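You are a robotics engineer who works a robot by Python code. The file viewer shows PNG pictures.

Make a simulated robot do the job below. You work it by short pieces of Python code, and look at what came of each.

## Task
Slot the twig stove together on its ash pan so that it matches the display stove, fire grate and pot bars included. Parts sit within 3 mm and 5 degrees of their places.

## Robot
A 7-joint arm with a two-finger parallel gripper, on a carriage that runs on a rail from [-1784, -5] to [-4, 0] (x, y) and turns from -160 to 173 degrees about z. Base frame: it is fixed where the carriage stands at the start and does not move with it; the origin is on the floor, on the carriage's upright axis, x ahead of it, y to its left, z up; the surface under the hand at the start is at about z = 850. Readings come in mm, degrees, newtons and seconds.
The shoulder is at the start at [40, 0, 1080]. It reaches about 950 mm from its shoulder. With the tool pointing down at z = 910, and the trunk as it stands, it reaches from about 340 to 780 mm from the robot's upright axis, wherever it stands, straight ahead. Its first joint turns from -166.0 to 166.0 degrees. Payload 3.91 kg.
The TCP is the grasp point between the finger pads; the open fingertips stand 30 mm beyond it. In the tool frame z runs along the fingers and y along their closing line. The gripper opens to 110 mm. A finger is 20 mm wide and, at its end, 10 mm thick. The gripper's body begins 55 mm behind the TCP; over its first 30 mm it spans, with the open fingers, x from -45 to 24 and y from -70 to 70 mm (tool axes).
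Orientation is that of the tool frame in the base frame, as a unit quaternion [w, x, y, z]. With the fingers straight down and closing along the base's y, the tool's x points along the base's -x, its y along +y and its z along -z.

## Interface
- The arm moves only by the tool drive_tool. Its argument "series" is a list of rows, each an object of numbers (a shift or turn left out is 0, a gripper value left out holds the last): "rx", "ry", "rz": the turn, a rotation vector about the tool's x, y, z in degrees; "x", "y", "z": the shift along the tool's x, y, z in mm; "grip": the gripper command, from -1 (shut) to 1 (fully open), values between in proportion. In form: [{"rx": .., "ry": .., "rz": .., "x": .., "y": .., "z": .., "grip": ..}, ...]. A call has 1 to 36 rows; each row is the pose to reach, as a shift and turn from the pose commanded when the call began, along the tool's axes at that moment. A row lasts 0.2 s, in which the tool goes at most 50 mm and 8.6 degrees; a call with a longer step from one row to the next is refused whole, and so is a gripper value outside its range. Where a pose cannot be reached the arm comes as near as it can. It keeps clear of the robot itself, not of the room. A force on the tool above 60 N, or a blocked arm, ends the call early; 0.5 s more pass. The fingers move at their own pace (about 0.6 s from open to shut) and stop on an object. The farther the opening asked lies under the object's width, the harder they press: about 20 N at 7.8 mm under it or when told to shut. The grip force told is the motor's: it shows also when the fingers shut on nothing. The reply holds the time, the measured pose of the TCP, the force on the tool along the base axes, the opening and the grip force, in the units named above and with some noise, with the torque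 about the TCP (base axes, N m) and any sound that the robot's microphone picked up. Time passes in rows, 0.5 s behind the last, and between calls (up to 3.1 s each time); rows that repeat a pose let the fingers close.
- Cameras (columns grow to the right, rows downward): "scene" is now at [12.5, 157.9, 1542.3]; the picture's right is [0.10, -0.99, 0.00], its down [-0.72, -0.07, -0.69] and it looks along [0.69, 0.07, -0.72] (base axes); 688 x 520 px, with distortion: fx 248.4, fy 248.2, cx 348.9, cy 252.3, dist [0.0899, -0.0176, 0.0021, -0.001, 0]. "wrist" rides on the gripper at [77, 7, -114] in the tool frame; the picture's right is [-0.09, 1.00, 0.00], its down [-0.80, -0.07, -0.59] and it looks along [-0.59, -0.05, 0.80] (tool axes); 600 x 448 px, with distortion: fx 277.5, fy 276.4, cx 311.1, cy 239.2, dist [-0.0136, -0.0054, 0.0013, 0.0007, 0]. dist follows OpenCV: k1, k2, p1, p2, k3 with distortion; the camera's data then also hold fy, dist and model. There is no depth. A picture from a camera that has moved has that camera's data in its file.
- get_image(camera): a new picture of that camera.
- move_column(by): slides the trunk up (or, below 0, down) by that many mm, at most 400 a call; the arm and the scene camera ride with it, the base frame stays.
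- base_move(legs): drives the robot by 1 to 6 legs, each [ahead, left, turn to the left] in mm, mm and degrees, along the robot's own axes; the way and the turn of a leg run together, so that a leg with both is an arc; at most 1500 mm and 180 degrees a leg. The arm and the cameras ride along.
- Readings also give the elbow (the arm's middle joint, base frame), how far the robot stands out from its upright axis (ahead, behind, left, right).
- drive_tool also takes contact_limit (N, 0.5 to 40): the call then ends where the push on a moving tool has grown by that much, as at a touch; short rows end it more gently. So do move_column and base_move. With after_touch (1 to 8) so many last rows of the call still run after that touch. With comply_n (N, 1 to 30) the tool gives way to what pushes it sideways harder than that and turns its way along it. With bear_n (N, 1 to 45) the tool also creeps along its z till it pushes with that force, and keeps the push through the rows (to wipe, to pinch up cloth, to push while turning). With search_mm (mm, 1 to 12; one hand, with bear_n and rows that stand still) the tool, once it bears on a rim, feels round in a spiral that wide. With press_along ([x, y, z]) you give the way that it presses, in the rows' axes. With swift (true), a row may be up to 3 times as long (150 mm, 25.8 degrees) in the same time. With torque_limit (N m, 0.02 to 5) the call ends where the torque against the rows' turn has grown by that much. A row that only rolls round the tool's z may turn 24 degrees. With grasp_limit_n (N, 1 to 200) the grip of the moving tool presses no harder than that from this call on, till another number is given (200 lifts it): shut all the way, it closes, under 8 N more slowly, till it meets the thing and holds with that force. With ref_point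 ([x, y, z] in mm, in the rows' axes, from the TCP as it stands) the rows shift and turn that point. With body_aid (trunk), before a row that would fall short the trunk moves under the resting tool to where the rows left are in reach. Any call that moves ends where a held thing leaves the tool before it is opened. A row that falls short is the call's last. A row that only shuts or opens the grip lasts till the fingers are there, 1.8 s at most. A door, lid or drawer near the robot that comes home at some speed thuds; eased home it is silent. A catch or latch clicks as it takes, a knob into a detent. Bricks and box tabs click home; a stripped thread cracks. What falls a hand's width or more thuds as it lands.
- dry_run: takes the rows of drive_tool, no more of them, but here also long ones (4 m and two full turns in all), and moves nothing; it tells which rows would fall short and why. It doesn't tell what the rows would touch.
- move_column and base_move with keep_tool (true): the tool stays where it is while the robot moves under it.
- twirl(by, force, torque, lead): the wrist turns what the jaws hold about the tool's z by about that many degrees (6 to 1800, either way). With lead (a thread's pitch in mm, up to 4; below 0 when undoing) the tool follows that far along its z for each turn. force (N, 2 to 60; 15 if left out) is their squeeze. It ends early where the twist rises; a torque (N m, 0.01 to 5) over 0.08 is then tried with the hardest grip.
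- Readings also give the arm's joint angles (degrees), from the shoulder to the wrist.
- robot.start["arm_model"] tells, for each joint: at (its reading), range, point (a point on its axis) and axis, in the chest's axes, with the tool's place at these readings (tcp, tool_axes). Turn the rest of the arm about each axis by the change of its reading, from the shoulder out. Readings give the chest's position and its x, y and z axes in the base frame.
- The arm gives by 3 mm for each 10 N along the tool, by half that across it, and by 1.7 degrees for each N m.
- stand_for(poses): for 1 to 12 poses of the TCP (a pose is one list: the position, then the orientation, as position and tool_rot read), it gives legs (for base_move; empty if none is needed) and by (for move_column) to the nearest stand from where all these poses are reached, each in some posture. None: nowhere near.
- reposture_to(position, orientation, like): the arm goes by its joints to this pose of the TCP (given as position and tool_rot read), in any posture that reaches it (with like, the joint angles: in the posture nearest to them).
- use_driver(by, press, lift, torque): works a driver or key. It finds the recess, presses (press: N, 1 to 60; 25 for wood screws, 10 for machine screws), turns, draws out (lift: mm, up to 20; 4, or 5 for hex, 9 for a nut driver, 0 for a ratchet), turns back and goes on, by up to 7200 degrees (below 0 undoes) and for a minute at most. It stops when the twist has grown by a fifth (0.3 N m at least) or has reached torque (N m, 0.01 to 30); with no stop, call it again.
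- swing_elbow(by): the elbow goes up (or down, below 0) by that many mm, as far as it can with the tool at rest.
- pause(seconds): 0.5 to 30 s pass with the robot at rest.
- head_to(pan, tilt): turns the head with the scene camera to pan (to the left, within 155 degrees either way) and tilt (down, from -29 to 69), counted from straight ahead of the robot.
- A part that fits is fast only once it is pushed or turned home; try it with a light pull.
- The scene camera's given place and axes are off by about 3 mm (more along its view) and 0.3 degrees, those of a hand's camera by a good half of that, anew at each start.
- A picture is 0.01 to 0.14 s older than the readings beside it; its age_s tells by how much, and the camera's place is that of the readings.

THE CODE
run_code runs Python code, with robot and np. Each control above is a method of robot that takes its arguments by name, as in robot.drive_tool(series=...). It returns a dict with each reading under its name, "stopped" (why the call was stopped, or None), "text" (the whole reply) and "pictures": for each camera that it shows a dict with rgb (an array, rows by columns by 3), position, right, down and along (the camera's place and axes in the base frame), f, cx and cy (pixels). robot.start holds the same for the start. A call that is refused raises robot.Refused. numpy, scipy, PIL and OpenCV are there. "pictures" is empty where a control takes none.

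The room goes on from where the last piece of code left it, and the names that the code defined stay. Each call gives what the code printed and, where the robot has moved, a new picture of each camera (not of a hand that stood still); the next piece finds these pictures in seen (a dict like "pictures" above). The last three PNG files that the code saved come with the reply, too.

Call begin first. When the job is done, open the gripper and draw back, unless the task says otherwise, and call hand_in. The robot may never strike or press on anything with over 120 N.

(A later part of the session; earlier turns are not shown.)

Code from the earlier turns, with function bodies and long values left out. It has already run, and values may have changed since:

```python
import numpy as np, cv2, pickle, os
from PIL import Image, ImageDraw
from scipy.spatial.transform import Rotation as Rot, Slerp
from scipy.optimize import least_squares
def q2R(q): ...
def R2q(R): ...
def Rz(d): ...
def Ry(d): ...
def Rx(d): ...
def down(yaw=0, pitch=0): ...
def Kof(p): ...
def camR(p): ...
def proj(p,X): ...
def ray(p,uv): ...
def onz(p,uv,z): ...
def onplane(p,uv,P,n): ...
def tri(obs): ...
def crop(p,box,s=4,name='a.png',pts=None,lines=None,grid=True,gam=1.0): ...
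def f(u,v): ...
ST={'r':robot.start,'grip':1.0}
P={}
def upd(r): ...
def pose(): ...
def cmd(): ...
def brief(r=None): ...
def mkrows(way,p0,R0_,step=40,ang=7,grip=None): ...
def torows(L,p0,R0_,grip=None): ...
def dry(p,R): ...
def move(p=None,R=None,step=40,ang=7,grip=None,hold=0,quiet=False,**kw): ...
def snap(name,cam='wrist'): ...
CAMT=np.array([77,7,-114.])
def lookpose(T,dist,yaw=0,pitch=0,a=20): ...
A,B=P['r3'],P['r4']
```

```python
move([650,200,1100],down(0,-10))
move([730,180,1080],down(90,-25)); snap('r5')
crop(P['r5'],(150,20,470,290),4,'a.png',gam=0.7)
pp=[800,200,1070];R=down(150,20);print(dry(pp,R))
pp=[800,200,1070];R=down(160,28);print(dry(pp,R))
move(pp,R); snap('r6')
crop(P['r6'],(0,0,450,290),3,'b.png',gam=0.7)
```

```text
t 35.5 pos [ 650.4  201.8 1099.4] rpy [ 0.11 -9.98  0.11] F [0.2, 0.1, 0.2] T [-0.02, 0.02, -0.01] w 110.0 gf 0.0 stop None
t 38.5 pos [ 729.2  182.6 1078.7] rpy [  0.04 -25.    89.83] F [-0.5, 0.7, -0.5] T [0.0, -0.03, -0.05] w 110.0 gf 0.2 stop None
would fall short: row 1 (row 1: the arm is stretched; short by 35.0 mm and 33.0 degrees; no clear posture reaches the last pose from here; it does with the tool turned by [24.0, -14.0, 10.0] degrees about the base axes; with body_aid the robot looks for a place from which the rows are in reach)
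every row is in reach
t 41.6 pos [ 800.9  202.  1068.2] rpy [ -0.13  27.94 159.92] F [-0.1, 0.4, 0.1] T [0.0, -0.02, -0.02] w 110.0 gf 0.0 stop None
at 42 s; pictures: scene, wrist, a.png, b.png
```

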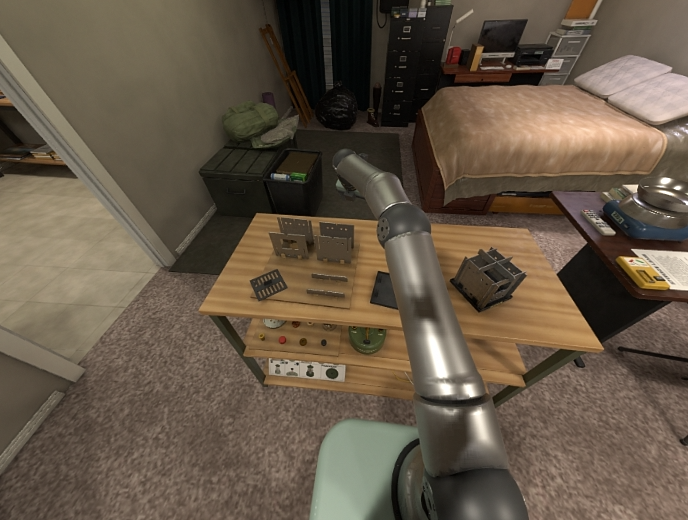

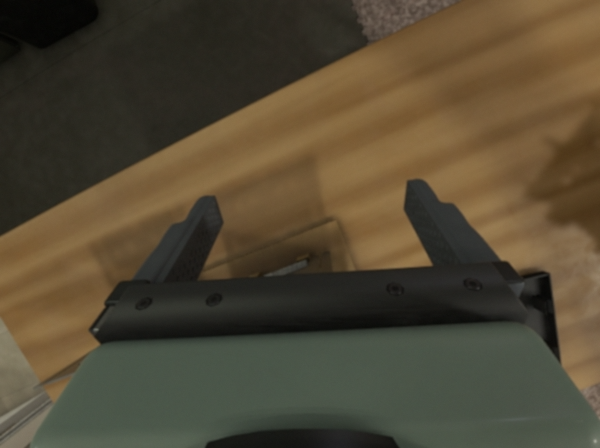

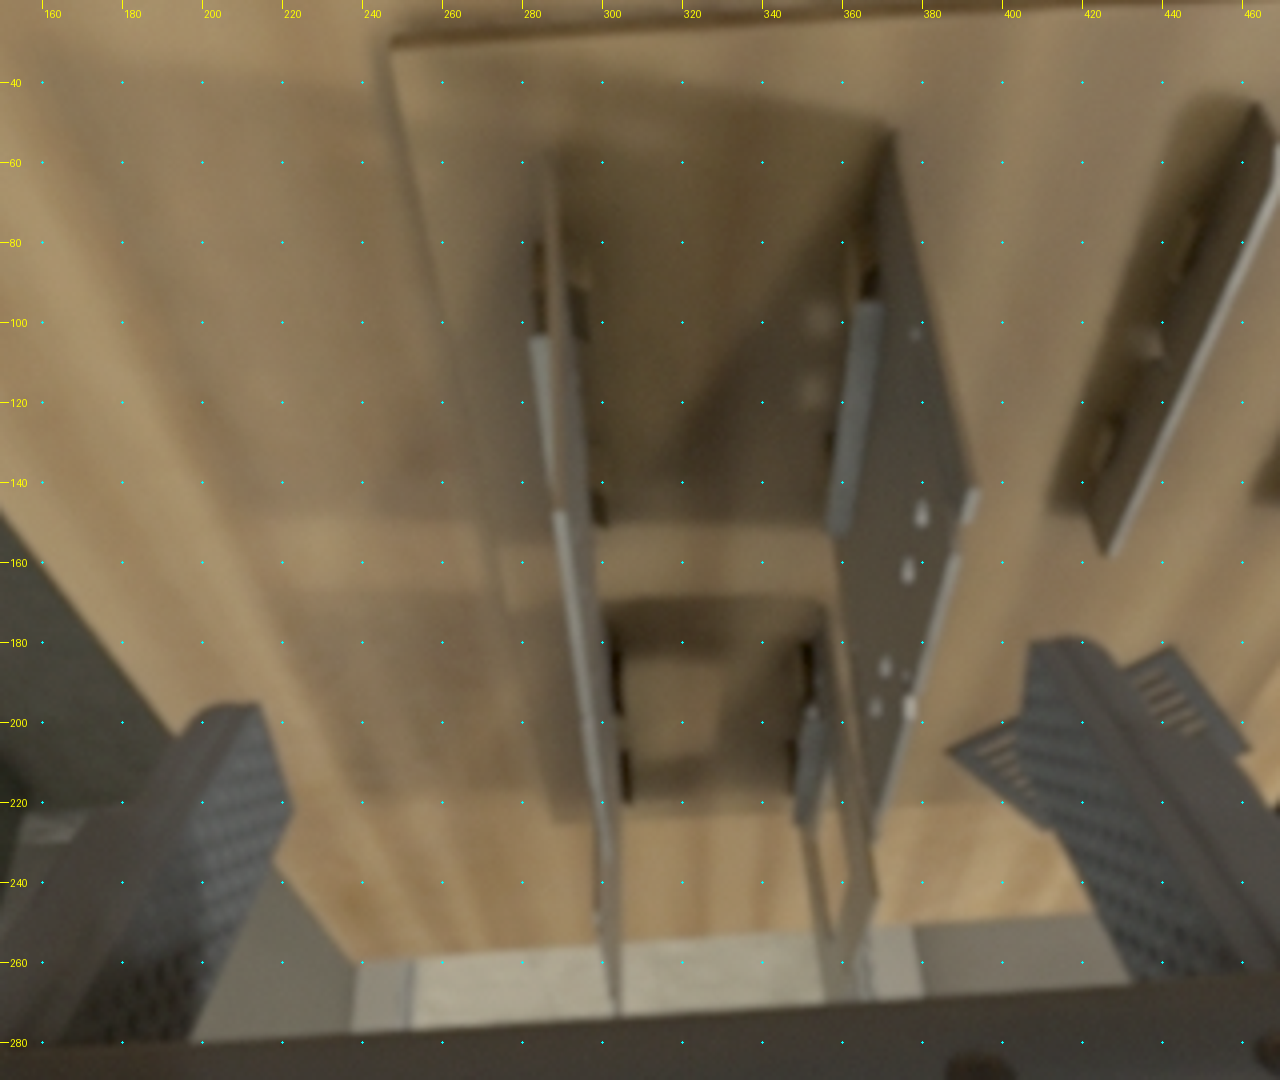

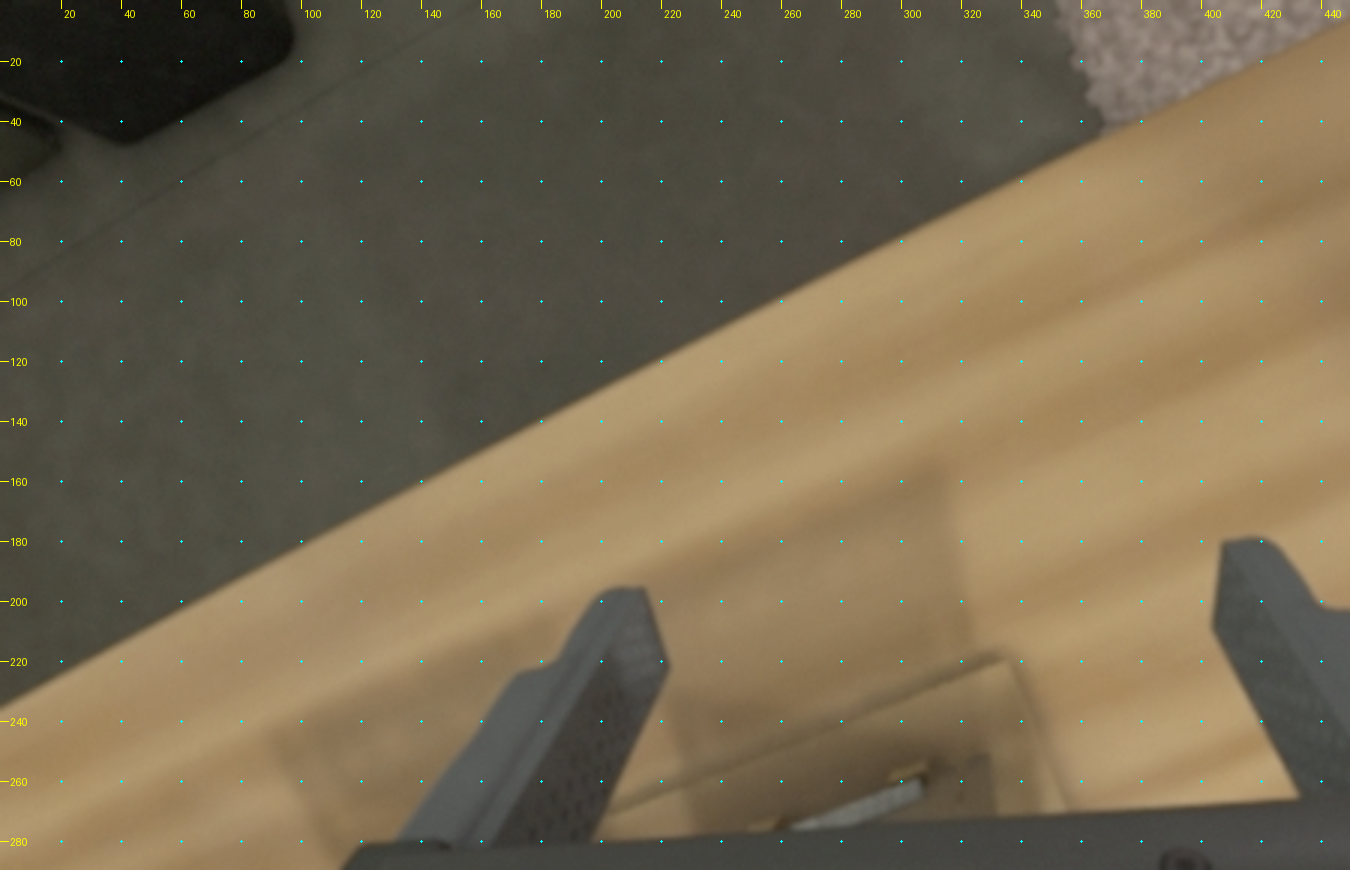

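```python
for pp,yaw,pit in [([770,130,1050],125,-10),([760,160,1060],125,0),([790,120,1040],115,-15),([770,100,1030],115,-25)]:
    R=down(yaw,pit); print(pp,yaw,pit,np.array(pp)+R@CAMT,dry(pp,R))
```

```text
[770, 130, 1050] 125 -10 [ 819.11   47.65 1148.9 ] would fall short: row 1 (row 1: the arm is stretched; short by 38.0 mm and 26.0 degrees; no clear posture reaches the last pose from here; it does with the tool turned by [17.0, -24.0, -5.0] degrees about the base axes; with body_aid the robot looks for a place from which the rows are in reach)
[760, 160, 1060] 125 0 [ 798.43   92.91 1174.  ] would fall short: row 1 (row 1: the arm is stretched; short by 7.0 mm and 7.0 degrees; no clear posture reaches the last pose from here; it does with the tool turned by [17.0, -25.0, 0.0] degrees about the base axes; with body_aid the robot looks for a place from which the rows are in reach)
[790, 120, 1040] 115 -15 [ 827.56   22.89 1130.19] would fall short: row 1 (row 1: the arm is stretched; short by 54.0 mm and 39.0 degrees; no clear posture reaches the last pose from here; it does with the tool turned by [12.0, -26.0, -8.0] degrees about the base axes; with body_aid the robot looks for a place from which the rows are in reach)
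[770, 100, 1030] 115 -25 [ 813.51   -9.87 1100.78] would fall short: row 1 (row 1: the arm is stretched; short by 64.0 mm and 40.0 degrees; no clear posture reaches the last pose from here; it does with the tool turned by [11.0, -25.0, -13.0] degrees about the base axes; with body_aid the robot looks for a place from which the rows are in reach)
at 42 s; pictures: scene, wrist
```

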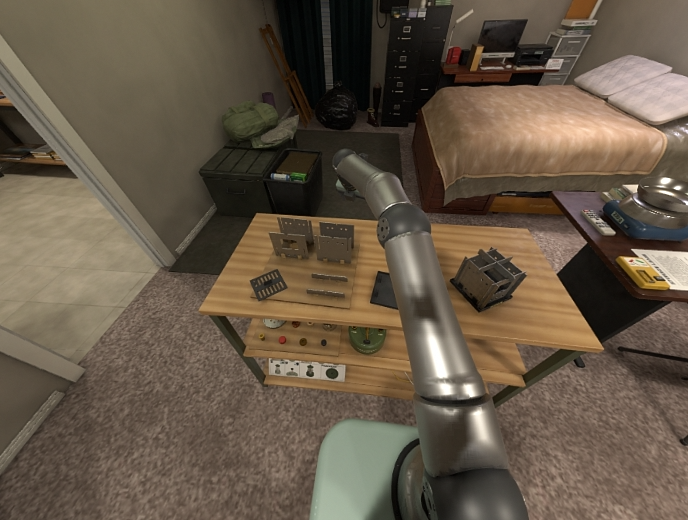

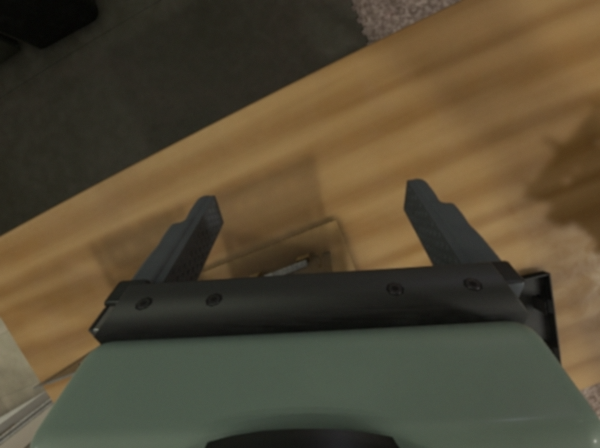

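```python
src3=r'''
AM=robot.start['arm_model']
AQ=np.array(AM['at']); AP=np.array(AM['point']); AX=np.array(AM['axis']); AX/=np.linalg.norm(AX,axis=1,keepdims=True)
ARG=np.array(AM['range']); AT=np.array(AM['tcp']); AR=np.array(AM['tool_axes']).T
def fk(q,full=False):
    R=np.eye(3); t=np.zeros(3); pts=[]
    for i in range(7):
        pts.append(R@AP[i]+t)
        Ri=Rot.from_rotvec(AX[i]*np.radians(q[i]-AQ[i])).as_matrix()
        t=t+R@(AP[i]-Ri@AP[i]); R=R@Ri
    return (R@AT+t,R@AR,pts) if full else (R@AT+t,R@AR)
def chest():
    r=ST['r']; return np.array(r['chest position']),np.array(r['chest axes']).T
def ik(p,R,q0=None,cz=None,head=None,cx=None,w=0.002):
    c,Rc=chest(); c=c.copy()
    if cz is not None: c[2]=cz
    if cx is not None: c[0]=cx
    if head is not None: Rc=Rz(head)
    q0=np.array(ST['r']['joint angles'] if q0 is None else q0,float)
    pl=Rc.T@(np.array(p)-c); Rl=Rc.T@R
    def f(q):
        a,b=fk(q); return np.r_[a-pl,300*Rot.from_matrix(b@Rl.T).as_rotvec(),w*(q-q0)]
    s=least_squares(f,np.clip(q0,ARG[:,0]+.1,ARG[:,1]-.1),bounds=(ARG[:,0],ARG[:,1]))
    pts=[Rc@x+c for x in fk(s.x,True)[2]]
    return s.x,round(float(np.linalg.norm(s.fun[:6])),2),pts[3],pts[5]
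'''
open('h3.py','w').write(src3); exec(src3)
r=ST['r']; c,Rc=chest(); print(r['joint angles'],Rc@fk(r['joint angles'])[0]+c,r['position'],c)
for q4 in [2,5,8,11,14,20,25,30]:
    q=AQ.copy(); q[3]=q4; print(q4,np.linalg.norm(fk(q,True)[2][5]-AP[1]))
pp=[735,130,1040];R=down(112,-15);print(np.array(pp)+R@CAMT,dry(pp,R),ik(pp,R))
```

```text
[-12.1, 62.0, 20.7, 41.6, -41.2, 60.4, -126.0] [ 801.44  200.41 1068.6 ] [800.9, 202.0, 1068.2] [   0.9   -0.6 1138.7]
2 741.1544843767085
5 742.542667245401
8 743.4223150406607
11 743.7928235955162
14 743.6539384360594
20 741.8487183314659
25 738.7918556282189
30 734.3296947375043
[ 767.42   31.06 1130.19] every row is in reach (array([  2.87,  66.41,  31.31,  37.21, -13.79,  83.02, -98.41]), 0.0, array([ 402.6 ,    0.97, 1261.09]), array([ 754.88,   80.84, 1238.02]))
at 42 s; pictures: scene, wrist
```

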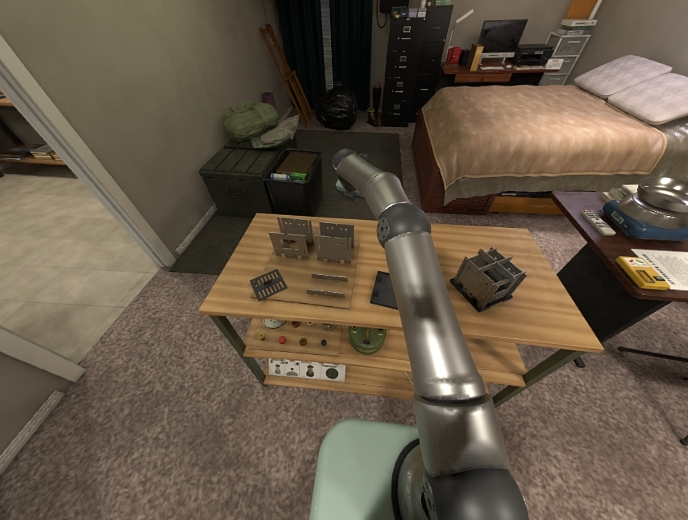

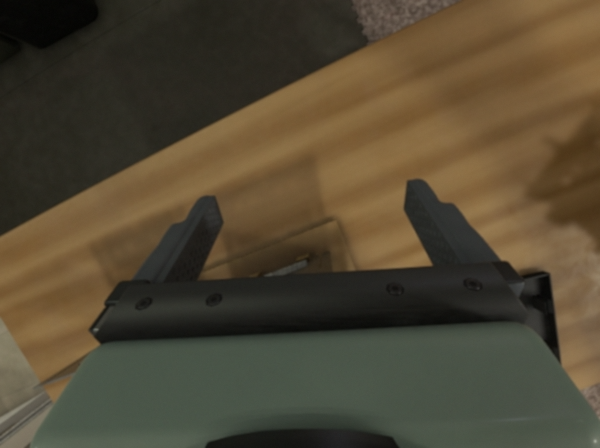

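```python
move([735,150,1065],down(125,10))
move(pp,R); snap('r7')
crop(P['r7'],(100,40,420,290),4,'a.png',gam=0.7)
```

```text
t 43.2 pos [ 735.4  151.8 1064.5] rpy [  0.15  10.16 125.03] F [0.3, -0.1, -0.6] T [0.0, 0.04, 0.0] w 110.0 gf 0.1 stop None
t 44.7 pos [ 736.5  132.3 1037.7] rpy [  0.21 -15.11 112.02] F [-0.8, 0.7, 0.1] T [0.01, -0.02, -0.01] w 110.0 gf 0.0 stop None
at 45 s; pictures: scene, wrist, a.png
```

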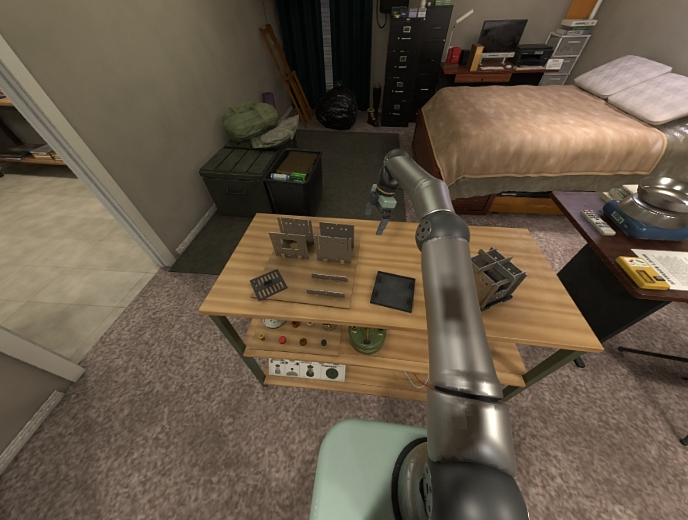

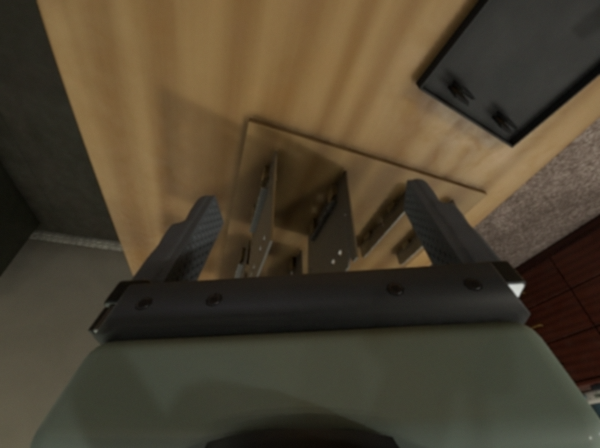

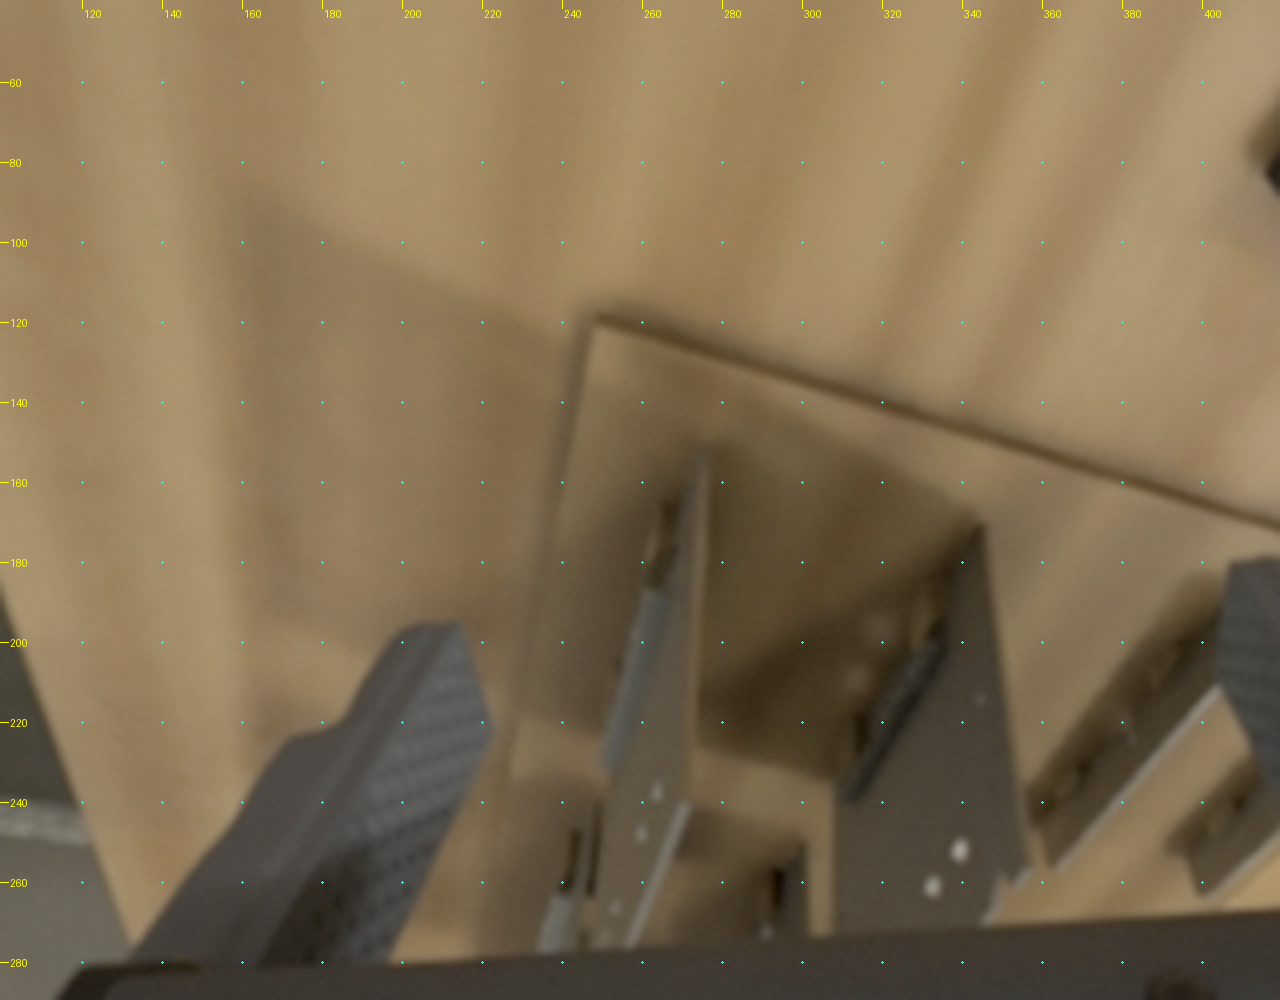

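```python
A,B=P['r5'],P['r7']
RY=-2.35; RK=Rz(RY)
def rk(X): return np.array(X)@RK
for n,a,b in [('s1 ledge near out',(364.5,95.5),(331.5,201)),('s1 ledge near in',(369.7,95.3),(336,202)),('s1 ledge far',(356.7,153),(310,239.5)),('back lip near',(282,103.5),(261,186.5)),('s1 top',(393,141.5),(356,257)),('back top',(289.3,147.5),(271,240.5)),('board',(247,31.5),(248,120)),('s1 bot',(372.3,52),(345,170.5))]:
    X,e=tri([(A,a),(B,b)]); print(n,rk(X),e)
n=RK[:,0]
print('s1 ledge on plane',rk(onplane(A,[(369.7,95.3),(361.5,153.5)],n*661.5,n)))
print('door lip on plane',rk(onplane(A,[(355,197),(352,226)],n*657,n)))
# display
D1,D2,D3,D4,D5=[P['d%d'%i] for i in range(1,6)]
for n_,obs in [('backlip c1',[(D1,(299,198)),(D5,(332,182))]),('backlip c2',[(D1,(351,163)),(D5,(361,108.5))]),('frontlip c1',[(D1,(309,95)),(D5,(275.5,73))]),('frontlip c2',[(D1,(254,136)),(D5,(254.5,152.5))]),
 ('front top L',[(D1,(205,157.5)),(D2,(255,154.5)),(D3,(240.7,228.7)),(D5,(209,190.5))]),('front top R',[(D1,(331,58)),(D2,(405.5,185)),(D3,(269.7,145.5))]),
 ('back top L',[(D1,(278.5,246)),(D3,(331.5,236.5)),(D5,(335.3,234.5))]),('back top R',[(D1,(395,174)),(D3,(400,176)),(D5,(410,63))]),
 ('bar cross',[(D1,(299.5,170)),(D2,(315,221)),(D3,(311,220.3)),(D5,(300,130.3))]),('pan c',[(D2,(398.5,79)),(D3,(255,30))])]:
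    print(n_,tri(obs))
```

```text
s1 ledge near out [662.64 268.44 890.38] [0.48, 0.38]
s1 ledge near in [657.45 267.72 891.31] [0.73, 0.56]
s1 ledge far [661.87 348.09 888.61] [0.81, 0.7]
back lip near [746.37 266.67 897.19] [0.83, 0.73]
s1 top [657.03 242.8  986.57] [0.62, 0.49]
back top [735.99 238.92 989.92] [1.47, 1.35]
board [772.81 216.81 860.46] [0.62, 0.52]
s1 bot [655.14 240.32 864.29] [0.29, 0.21]
s1 ledge on plane [[661.5  257.87 906.7 ]
 [661.5  328.74 910.69]]
door lip on plane [[657.   433.23 894.97]
 [657.   499.36 906.67]]
backlip c1 (array([ 654.06, -268.69,  897.17]), [0.2, 0.24])
backlip c2 (array([ 615.38, -201.46,  897.33]), [0.08, 0.1])
frontlip c1 (array([ 538.18, -245.13,  900.83]), [0.08, 0.1])
frontlip c2 (array([ 576.11, -315.17,  883.93]), [0.26, 0.28])
front top L (array([ 580.86, -342.  ,  983.4 ]), [1.49, 1.39, 2.59, 1.69])
front top R (array([ 515.84, -226.41,  981.77]), [2.81, 2.76, 3.54])
back top L (array([ 677.28, -289.59,  978.52]), [1.82, 1.98, 0.75])
back top R (array([ 610.06, -172.84,  983.01]), [1.87, 3.11, 1.24])
bar cross (array([ 595.64, -257.  ,  999.08]), [1.32, 0.84, 2.26, 0.89])
pan c (array([ 499.56, -231.95,  864.98]), [1.29, 1.54])
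at 45 s; pictures: none, as the robot has not moved
```

```python
for i in range(5):
    r=robot.get_image(camera='wrist'); p=r['pictures']['wrist']
    r2=upd(robot.pause(seconds=0.5))
    print(p['position'],np.round(p['along']*1000,1),np.round(p['right']*1000,1),r2['position'],r2['tool_rot'],r2['joint angles'],r2['chest position'],r2['wrist_force'])
print(r.keys()); print(r2['text'])
print(cmd()[0],cmd()[0]+cmd()[1]@CAMT)
```

```text
[ 768.9   32.1 1127.7] [-246.8  743.9 -621.1] [-955.1 -295.2   26. ] [736.4, 131.8, 1038.1] [-0.072, 0.822, -0.554, -0.11] [1.9, 66.7, 29.1, 36.0, -11.9, 83.6, -99.2] [0.8, -0.6, 1138.7] [-0.1, 0.1, -0.6]
[ 768.8   31.7 1128.2] [-246.8  743.1 -622. ] [-954.9 -295.7   25.6] [736.4, 131.8, 1038.2] [-0.072, 0.822, -0.554, -0.11] [1.9, 66.7, 29.1, 36.0, -11.9, 83.6, -99.2] [0.8, -0.6, 1138.7] [-0.4, -0.7, 0.7]
[ 769.3   31.6 1128.9] [-246.8  742.4 -622.8] [-955.  -295.7   26. ] [736.4, 131.9, 1038.2] [-0.072, 0.822, -0.554, -0.11] [1.9, 66.7, 29.1, 36.0, -11.9, 83.6, -99.2] [0.8, -0.6, 1138.7] [0.6, 0.3, 1.2]
[ 769.3   31.6 1128.9] [-246.8  742.4 -622.7] [-954.9 -295.7   26. ] [736.4, 131.9, 1038.2] [-0.072, 0.822, -0.554, -0.11] [1.9, 66.7, 29.1, 36.0, -11.9, 83.6, -99.2] [0.8, -0.6, 1138.7] [-0.2, 0.5, -0.5]
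[ 769.3   31.6 1128.9] [-246.8  742.4 -622.7] [-954.9 -295.7   26. ] [736.4, 131.9, 1038.2] [-0.072, 0.822, -0.554, -0.11] [1.9, 66.7, 29.1, 36.0, -11.9, 83.6, -99.2] [0.8, -0.6, 1138.7] [0.2, 0.7, -0.6]
dict_keys(['stopped', 'text', 'taken', 'pictures'])
time: 47.2
position: [736.4, 131.9, 1038.2]
tool_rot: [-0.072, 0.822, -0.554, -0.11]
wrist_force: [0.2, 0.7, -0.6]
mean force: [-0.01, 0.08, -0.19]
torque: [0.01, 0.02, 0.01]
gripper_width: 110.0
grip_force: 0.0
joint angles: [1.9, 66.7, 29.1, 36.0, -11.9, 83.6, -99.2]
elbow: [401.8, 5.0, 1257.9]
trunk travel left (down, up): [-585.0, 5.0]
robot x, y, heading: [2.5, -0.9, 0.0]
stands out: [811.0, 1994.0, 249.0, 209.0]
chest position: [0.8, -0.6, 1138.7]
chest axes: [[1.0, 0.0, 0.0], [0.0, 1.0, 0.0], [0.0, 0.0, 1.0]]
head pan, tilt: [5.7, 46.2]
[ 735.  130. 1040.] [ 767.42   31.06 1130.19]
at 47 s; pictures: scene, wrist
```

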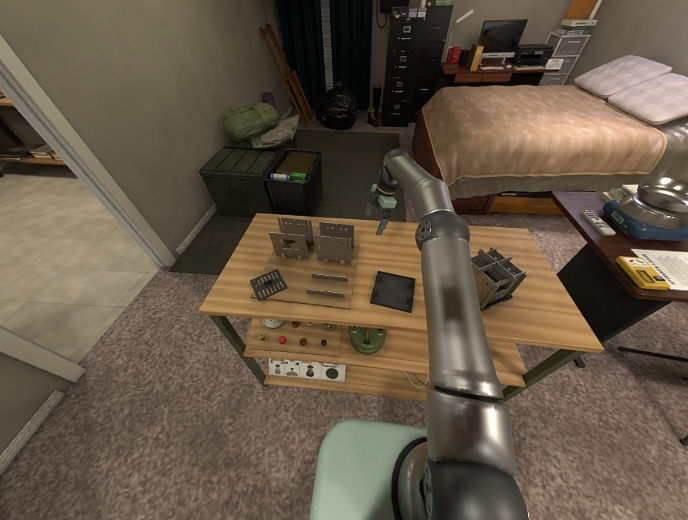

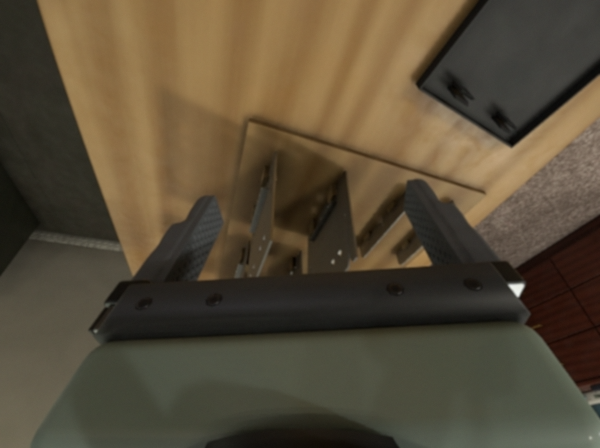

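```python
def ssnap(name,t=1.0):
    upd(robot.pause(seconds=t)); return snap(name)
move([620,60,1080],down(90,0),quiet=True)
CP=np.array([556,46,858.])
views=[(80,5,260),(80,-20,260),(35,5,250),(-10,15,240),(-10,-5,230),(-10,-25,250),(-55,5,250),(-100,10,260),(-100,-15,280)]
for i,(yw,pt,d) in enumerate(views):
    p,R=lookpose(CP,d,yw,pt,a=19)
    t=dry(p,R); print(i,p,t[:60])
    if 'every' not in t: continue
    move(p,R,quiet=True); ssnap('c%d'%i)
ims=[cv2.resize(P['c%d'%i]['rgb'][0:290,130:490],None,fx=1.2,fy=1.2) for i in range(9) if 'c%d'%i in P]
while len(ims)<9: ims.append(ims[0]*0)
Image.fromarray(np.vstack([np.hstack(ims[k:k+3]) for k in (0,3,6)])).save('a.png')
brief()
```

```text
0 [555.89  49.98 989.89] every row is in reach
1 [546.15  -5.27 979.18] every row is in reach
2 [560.89  50.03 980.19] every row is in reach
3 [583.74  41.31 967.26] every row is in reach
4 [549.22  47.09 961.17] every row is in reach
5 [501.31  56.15 966.98] every row is in reach
6 [560.03  41.11 980.19] every row is in reach
7 [554.11  30.72 989.04] every row is in reach
8 [566.51  97.58 999.84] every row is in reach
t 71.4 pos [566.1  99.4 999. ] rpy [   0.1   -14.93 -100.17] F [0.7, 0.2, 0.0] T [-0.01, -0.02, 0.01] w 110.0 gf 0.0 stop None
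   > mean force: [-0.18, -0.05, -0.15]
at 71 s; pictures: scene, wrist, a.png
```

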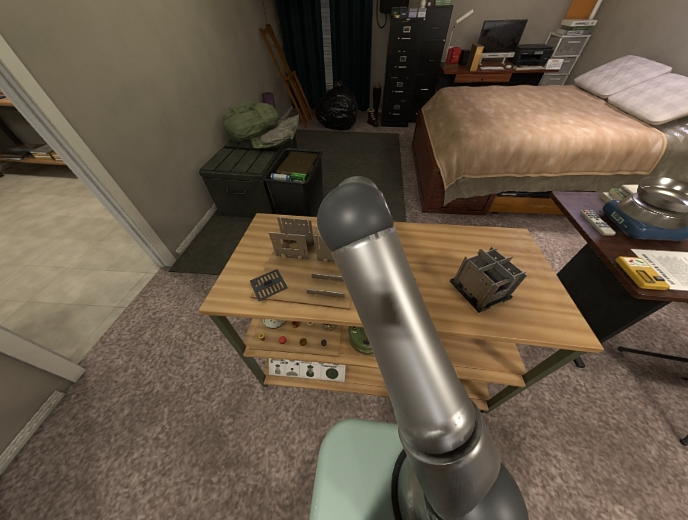

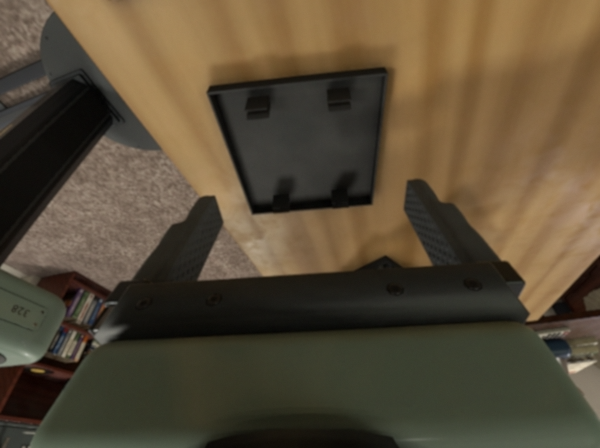

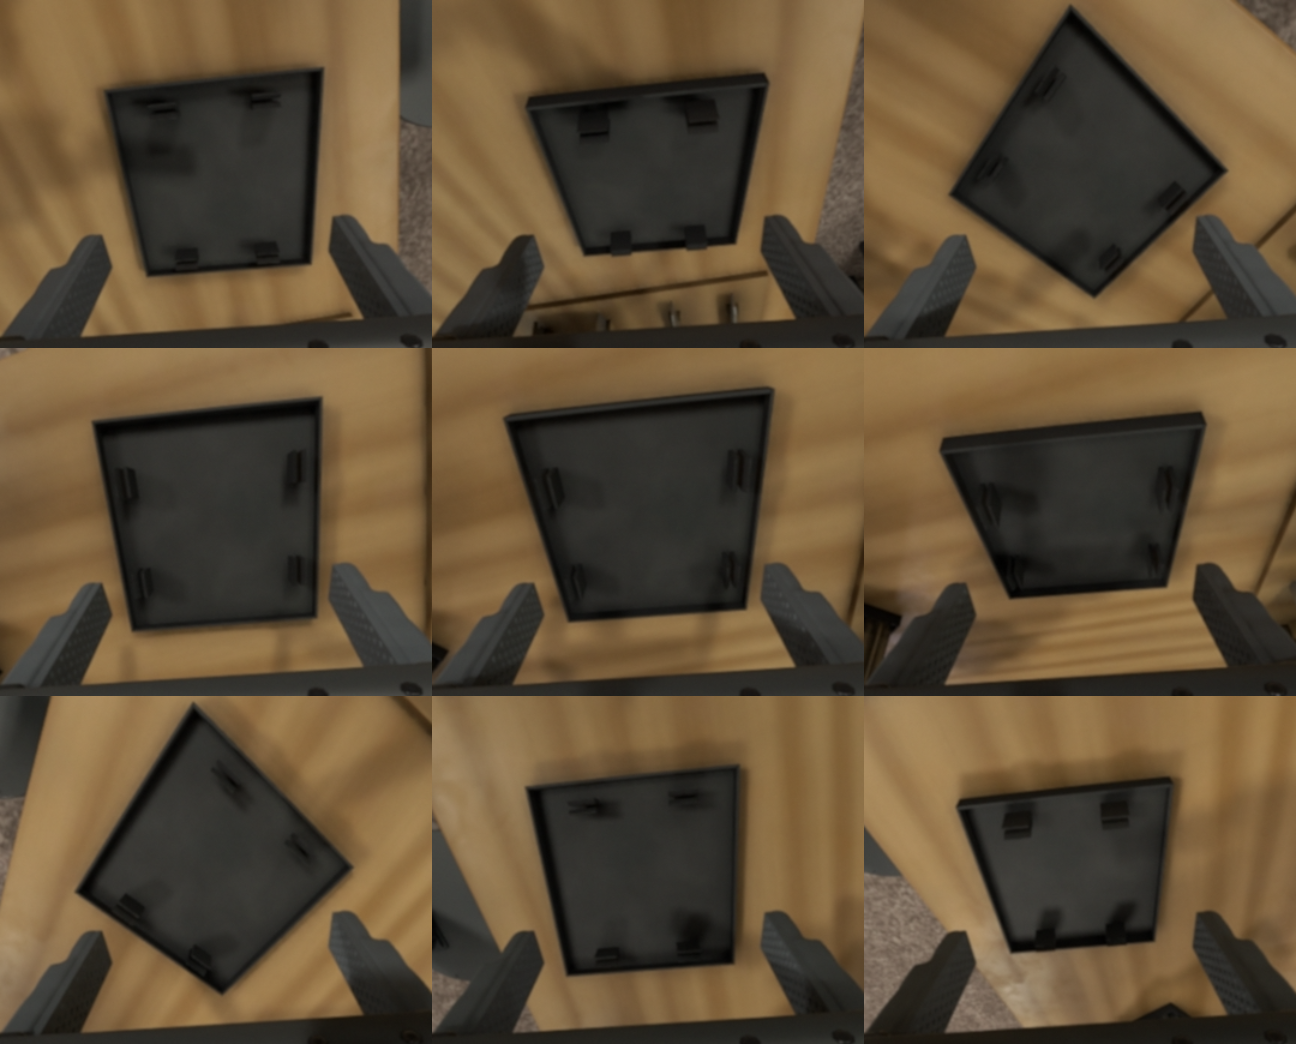

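```python
src4=r'''
from scipy.ndimage import map_coordinates, gaussian_filter1d
from scipy.spatial import ConvexHull
HE=np.zeros(6)
def cor(p,he=None):
    he=HE if he is None else he
    q=dict(p); Rc=camR(p)
    q['position']=np.array(p['position'],float)+Rc.T@he[:3]
    Rn=Rot.from_rotvec(np.radians(he[3:6])).as_matrix()@Rc
    q['right'],q['down'],q['along']=Rn; return q
def lin(rgb): return (rgb.astype(np.float32)/255)**2.2
def boxpts(x,y,yaw,L,W,z0,z1):
    return np.array([[x,y,0]+Rz(yaw)@np.array([a*L/2,b*W/2,z]) for z in (z0,z1) for a,b in [(-1,-1),(1,-1),(1,1),(-1,1)]])
def sil_edges(p,V,ch,rng=5,nper=24,sign=1,t0=.06):
    uv=proj(p,V); h=ConvexHull(uv).vertices; c=uv.mean(0); out=[]
    for i,j in zip(h,np.roll(h,-1)):
        if np.linalg.norm(uv[i]-uv[j])<25: continue
        for t in np.linspace(t0,1-t0,nper):
            X=V[i]*(1-t)+V[j]*t; a=proj(p,X)[0]; b=proj(p,X+(V[j]-V[i])*.01)[0]
            d=(b-a)/np.linalg.norm(b-a); n=np.array([-d[1],d[0]])
            if n@(a-c)<0: n=-n
            if not(6<a[0]<ch.shape[1]-6 and 6<a[1]<ch.shape[0]-6): continue
            s=np.arange(-rng,rng+.01,.1)
            pr=np.mean([map_coordinates(ch,[a[1]+s*n[1]+k*d[1],a[0]+s*n[0]+k*d[0]],order=1) for k in (-1.5,-.5,.5,1.5)],0)
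            g=sign*gaussian_filter1d(pr,7,order=1); k=np.argmax(g)
            if k<5 or k>len(s)-6: continue
            w=np.clip(g-g[k]*.6,0,None); lo=k;hi=k
            while lo>0 and w[lo]>0: lo-=1
            while hi<len(s)-1 and w[hi]>0: hi+=1
            if w[lo:hi+1].sum()<=0: continue
            ss=(w[lo:hi+1]@s[lo:hi+1])/w[lo:hi+1].sum()
            out.append((i,j,t,a+ss*n,n,g[k]))
    return out
def edge_res(p,V,E):
    X=np.array([V[e[0]]*(1-e[2])+V[e[1]]*e[2] for e in E]); uv=proj(p,X)
    return np.sum((uv-np.array([e[3] for e in E]))*np.array([e[4] for e in E]),1)
def chroma(p):
    L=lin(p['rgb']); return L[...,0]-L[...,2]
'''
open('h4.py','w').write(src4); exec(src4)
names=['c%d'%i for i in range(9)]
CH={n:chroma(P[n]) for n in names}
x=np.r_[556,45,-10,139.3,139.3,850,862.3,np.zeros(6),0]
for it in range(4):
    V=boxpts(*x[:7]); EE={n:sil_edges(cor(P[n],x[7:13]),V,CH[n],rng=7 if it==0 else 4) for n in names}
    def f(x):
        V=boxpts(*x[:7]); return np.r_[np.concatenate([edge_res(cor(P[n],x[7:13]),V,EE[n])+x[13] for n in names]),x[7:10]/1.5,x[10:13]/.2,x[13]*3]
    s=least_squares(f,x,loss='soft_l1',f_scale=.3); x=s.x; print(x,np.std(s.fun))
V=boxpts(*x[:7])
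for n in names:
    r=edge_res(cor(P[n],x[7:13]),V,EE[n])+x[13]; k=np.array([e[0]*8+e[1] for e in EE[n]])
    print(n,[round(float(np.median(r[k==a])),2) for a in np.unique(k)],np.median(abs(r)))
```

```text
[553.45  47.45 -10.28 156.81 154.98 850.02 861.32   0.19   3.13 -23.59   0.4    0.01  -0.28   0.07] 1.2164977573924145
[553.14  47.71 -10.16 160.05 157.73 849.84 861.51   0.35   3.21 -28.75   0.62  -0.04  -0.21  -0.02] 1.116001634881242
[553.2   47.77 -10.17 159.25 156.79 849.74 861.6    0.44   2.42 -27.36   0.69  -0.03  -0.23  -0.05] 1.0965727225112454
[553.25  47.78 -10.18 159.13 156.59 849.71 861.59   0.45   2.23 -27.03   0.71  -0.02  -0.24  -0.05] 1.0938240160062682
c0 [-0.13, 0.09, -1.33, -0.18] 0.31718214516778714
c1 [0.28, -0.22, 0.3, -0.86] 0.4807514983966171
c2 [0.56, -0.73, 1.58, 0.83] 0.7830601799332
c3 [-0.29, 0.22, -2.24, -0.78] 0.5752667894107558
c4 [-0.06, 0.4, 0.99, -1.04] 0.8717468144258119
c5 [-0.06, -0.96, 0.3, 1.09] 0.5935735349728898
c6 [0.51, -0.73, -0.07, 0.85] 0.645578258153675
c7 [-0.16, 1.04, -1.93, 0.07] 0.34201559969121326
c8 [-0.09, 0.08, 0.04, 0.43] 0.13727952269194182
at 71 s; pictures: none, as the robot has not moved
```

```python
def boxlines(p,V):
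    L=[]
    for i,j in [(0,1),(1,2),(2,3),(3,0),(4,5),(5,6),(6,7),(7,4),(0,4),(1,5),(2,6),(3,7)]:
        L.append(proj(p,np.linspace(V[i],V[j],8)))
    return L
V0=boxpts(553.3,47.7,-10.2,139.5,139.5,850,862.3)
I=[crop(P[n],(190,20,430,260),2.7,None,pts=[e[3] for e in EE[n]],lines=boxlines(P[n],V0),grid=False,gam=.7) for n in ['c0','c2','c3','c5']]
Image.fromarray(np.vstack([np.hstack([np.array(i) for i in I[:2]]),np.hstack([np.array(i) for i in I[2:]])])).save('a.png')
```

```text
at 71 s; pictures: a.png
```

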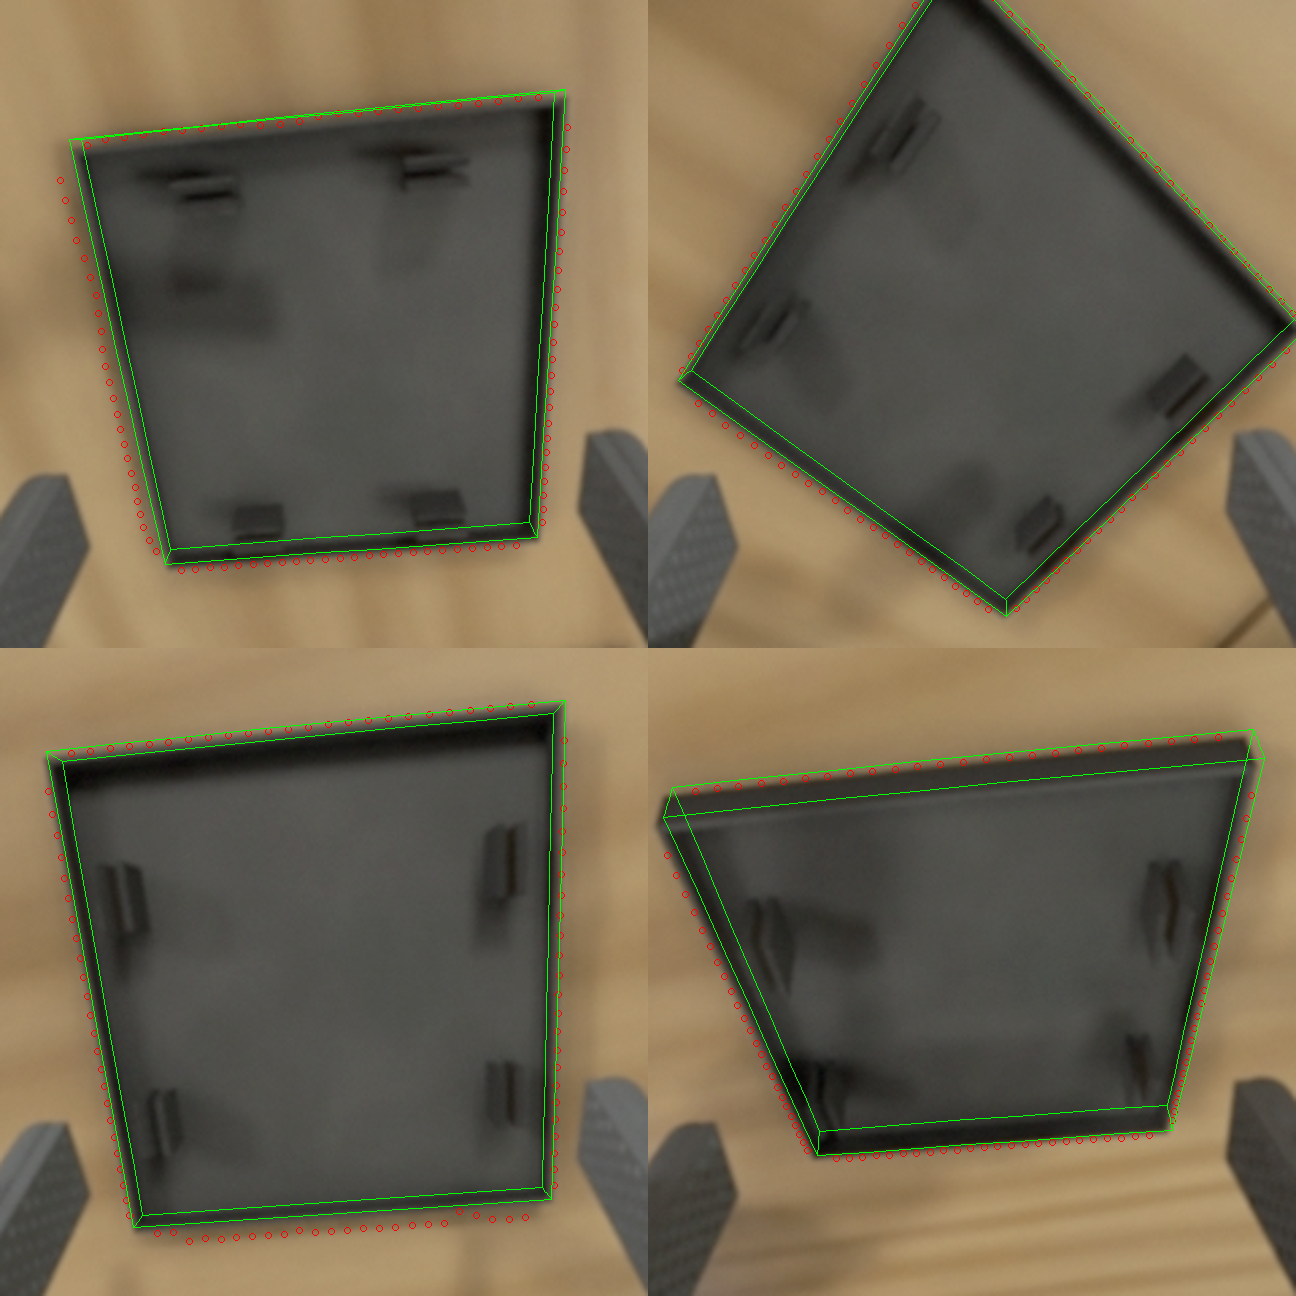

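```python
im=P['c3']['rgb'].astype(int)
print(im[230:250,310].T); print(im[130,214:232].T); print(im[34:54,300].T)
def chroma2(p):
    a=p['rgb'].astype(np.float32); return (a[...,0]-a[...,2])/(a.sum(2)+60)
def redch(p): return p['rgb'][...,0].astype(np.float32)
for fn in (chroma2,redch):
  CH={n:fn(P[n]) for n in names}
  x=np.r_[553.3,47.7,-10.2,139.5,139.5,850,862.3,np.zeros(6),0]
  for it in range(3):
    V=boxpts(*x[:7]); EE={n:sil_edges(cor(P[n],x[7:13]),V,CH[n],rng=5 if it==0 else 3.5) for n in names}
    def f(x):
        V=boxpts(*x[:7]); return np.r_[np.concatenate([edge_res(cor(P[n],x[7:13]),V,EE[n])+x[13] for n in names])/4,x[7:10]/1.5,x[10:13]/.2,x[13]]
    s=least_squares(f,x); x=s.x
  print(x,np.std(s.fun)*4)
  V=boxpts(*x[:7])
  for n in names:
    r=edge_res(cor(P[n],x[7:13]),V,EE[n])+x[13]; k=np.array([e[0]*8+e[1] for e in EE[n]])
    print(n,{(int(a//8),int(a%8)):round(float(np.median(r[k==a])),2) for a in np.unique(k)})
```

```text
[[ 50  62  77  85  90  99 114 127 137 141 142 144 145 145 147 147 147 147 149 150]
 [ 45  52  62  66  70  77  89 100 108 112 113 114 116 116 117 117 118 117 119 120]
 [ 39  41  43  43  43  48  57  63  69  72  72  72  74  74  75  75  75  74  76  76]]
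[[106 104 101  99  88  68  48  32  20  15  18  24  29  31  29  27  26  23]
 [ 79  79  77  78  71  57  42  29  18  13  16  23  28  29  28  26  25  22]
 [ 48  48  48  51  49  43  35  25  15  11  14  21  25  27  25  23  23  20]]
[[142 141 140 140 139 138 137 136 136 135 133 129 126 125 121 107  80  57  42  26]
 [113 113 112 111 111 110 109 108 108 108 106 103 101 100 100  90  69  52  40  26]
 [ 74  73  73  74  74  73  73  72  72  72  72  69  68  69  71  67  54  43  35  22]]
[552.56  48.04  -9.9  140.87 141.36 852.14 859.79   0.54  -2.23  -1.19   0.05  -0.07  -0.03  -0.42] 0.783549817183859
c0 {(4, 7): -0.72, (5, 4): 0.15, (6, 5): 0.25, (7, 6): -0.08}
c1 {(1, 0): -0.12, (4, 7): -0.75, (6, 5): 0.12, (7, 6): 0.46}
c2 {(4, 7): 0.23, (5, 4): -0.92, (6, 5): 0.02, (7, 6): 0.7}
c3 {(4, 7): -0.47, (5, 4): 0.44, (6, 5): -0.72, (7, 6): -0.83}
c4 {(0, 3): 1.57, (5, 4): 0.76, (6, 5): 0.26, (7, 6): -0.76}
c5 {(0, 3): -0.02, (5, 4): -1.27, (6, 5): 0.51, (7, 6): 0.94}
c6 {(4, 7): 0.25, (5, 4): -0.49, (6, 5): -0.97, (7, 6): 0.98}
c7 {(4, 7): -0.35, (5, 4): 1.01, (6, 5): 0.45, (7, 6): -0.41}
c8 {(3, 2): -0.43, (4, 7): -0.54, (5, 4): 1.31, (6, 5): -0.06}
[552.39  48.1   -9.96 138.9  139.3  849.68 862.47   0.56  -1.62  -0.99   0.01  -0.07  -0.03  -0.01] 0.7217598150974929
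c0 {(4, 7): -0.82, (5, 4): 0.11, (6, 5): 0.57, (7, 6): 0.24}
c1 {(1, 0): 0.06, (4, 7): -0.9, (6, 5): 0.46, (7, 6): 0.3}
c2 {(4, 7): 0.25, (5, 4): -1.01, (6, 5): -0.35, (7, 6): 1.08}
c3 {(4, 7): 0.16, (5, 4): 0.52, (6, 5): -0.62, (7, 6): -0.61}
c4 {(0, 3): 0.36, (5, 4): 0.9, (6, 5): -0.31, (7, 6): -0.55}
c5 {(0, 3): 0.52, (5, 4): -1.09, (6, 5): 0.15, (7, 6): 1.25}
c6 {(4, 7): 0.47, (5, 4): -0.65, (6, 5): -0.96, (7, 6): 0.63}
c7 {(4, 7): -0.26, (5, 4): 1.03, (6, 5): 0.76, (7, 6): -0.28}
c8 {(3, 2): -1.18, (4, 7): -0.43, (5, 4): 0.88, (6, 5): 0.04}
at 71 s; pictures: none, as the robot has not moved
```

```python
# camera-in-tool from the readings
L=[(P[n]['tcp'][1].T@(P[n]['position']-P[n]['tcp'][0]), camR(P[n])@P[n]['tcp'][1]) for n in names]
print(np.array([l[0] for l in L]))
CT=np.mean([l[0] for l in L],0); CR=Rot.from_matrix([l[1] for l in L]).mean().as_matrix(); print(CT,CR)
CM={}
for i,(yw,pt,d) in enumerate(views):
    p,R=lookpose(CP,d,yw,pt,a=19); CM['c%d'%i]=(p,R)
    n='c%d'%i; print(n,P[n]['tcp'][0]-p,np.degrees(Rot.from_matrix(camR(P[n]).T@CR@R.T).as_rotvec()))
def camfrom(p0,pos,R):
    q=dict(p0); q['position']=pos+R@CT; q['right'],q['down'],q['along']=CR@R.T; return q
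def blend(n,a):
    q=camfrom(P[n],*CM[n]); o=dict(P[n]); o['position']=P[n]['position']*(1-a)+q['position']*a
    Rm=camR(P[n]); d=Rot.from_matrix(camR(q)@Rm.T).as_rotvec(); o['right'],o['down'],o['along']=Rot.from_rotvec(d*a).as_matrix()@Rm; return o
for a in [-.5,0,.25,.5,.75,1,1.25]:
    Q={n:blend(n,a) for n in names}
    def f(x):
        V=boxpts(*x[:7]); return np.r_[np.concatenate([edge_res(cor(Q[n],x[7:13]),V,EE[n])+x[13] for n in names])/4,x[7:10]/1.5,x[10:13]/.2,x[13]]
    s=least_squares(f,x); print(a,s.x,np.std(s.fun)*4)
```

```text
[[  76.19    5.4  -114.21]
 [  76.45    5.61 -114.61]
 [  76.87    5.36 -115.39]
 [  74.8     6.84 -116.88]
 [  75.82    7.42 -113.81]
 [  75.34    6.21 -114.99]
 [  75.57    6.77 -115.6 ]
 [  77.49    8.97 -113.4 ]
 [  77.91    8.23 -114.83]]
[  76.27    6.76 -114.86] [[-0.09  1.   -0.  ]
 [-0.8  -0.07 -0.59]
 [-0.59 -0.05  0.8 ]]
c0 [-1.79  0.82 -0.79] [ 0.03  0.18 -0.08]
c1 [-0.95  0.87 -0.88] [0.1  0.22 0.19]
c2 [ 0.41  1.37 -1.99] [-0.05 -0.23 -0.08]
c3 [-1.44  1.99 -1.96] [ 0.2  -0.13  0.12]
c4 [ 0.48  1.81 -0.47] [-0.15  0.17  0.05]
c5 [ 0.29  0.75 -2.58] [-0.16  0.11 -0.04]
c6 [ 0.67  1.99 -1.59] [-0.28 -0.09 -0.02]
c7 [-1.01  1.28 -1.44] [ 0.   -0.05  0.07]
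c8 [-0.41  1.82 -0.84] [-0.03 -0.14 -0.16]
-0.5 [552.83  48.6   -9.96 138.83 139.45 848.83 861.87   0.53  -1.46  -1.52   0.07  -0.04  -0.03   0.15] 1.169961947125108
0 [552.39  48.1   -9.96 138.9  139.3  849.68 862.47   0.56  -1.62  -0.99   0.01  -0.07  -0.03  -0.01] 0.721759814984276
0.25 [552.18  47.84  -9.95 138.98 139.27 850.11 862.76   0.57  -1.68  -0.81  -0.03  -0.09  -0.03  -0.08] 0.5375938791985444
0.5 [551.95  47.59  -9.95 139.08 139.26 850.55 863.03   0.6   -1.72  -0.68  -0.06  -0.1   -0.03  -0.14] 0.4310864136366604
0.75 [551.73  47.33  -9.95 139.21 139.27 850.98 863.29   0.62  -1.75  -0.6   -0.1   -0.12  -0.03  -0.19] 0.4601906636775414
1 [551.51  47.08  -9.95 139.36 139.32 851.41 863.54   0.64  -1.76  -0.58  -0.13  -0.13  -0.03  -0.24] 0.6058106900945281
1.25 [551.28  46.83  -9.95 139.54 139.39 851.85 863.78   0.67  -1.75  -0.61  -0.17  -0.14  -0.03  -0.28] 0.8071762025193157
at 71 s; pictures: none, as the robot has not moved
```

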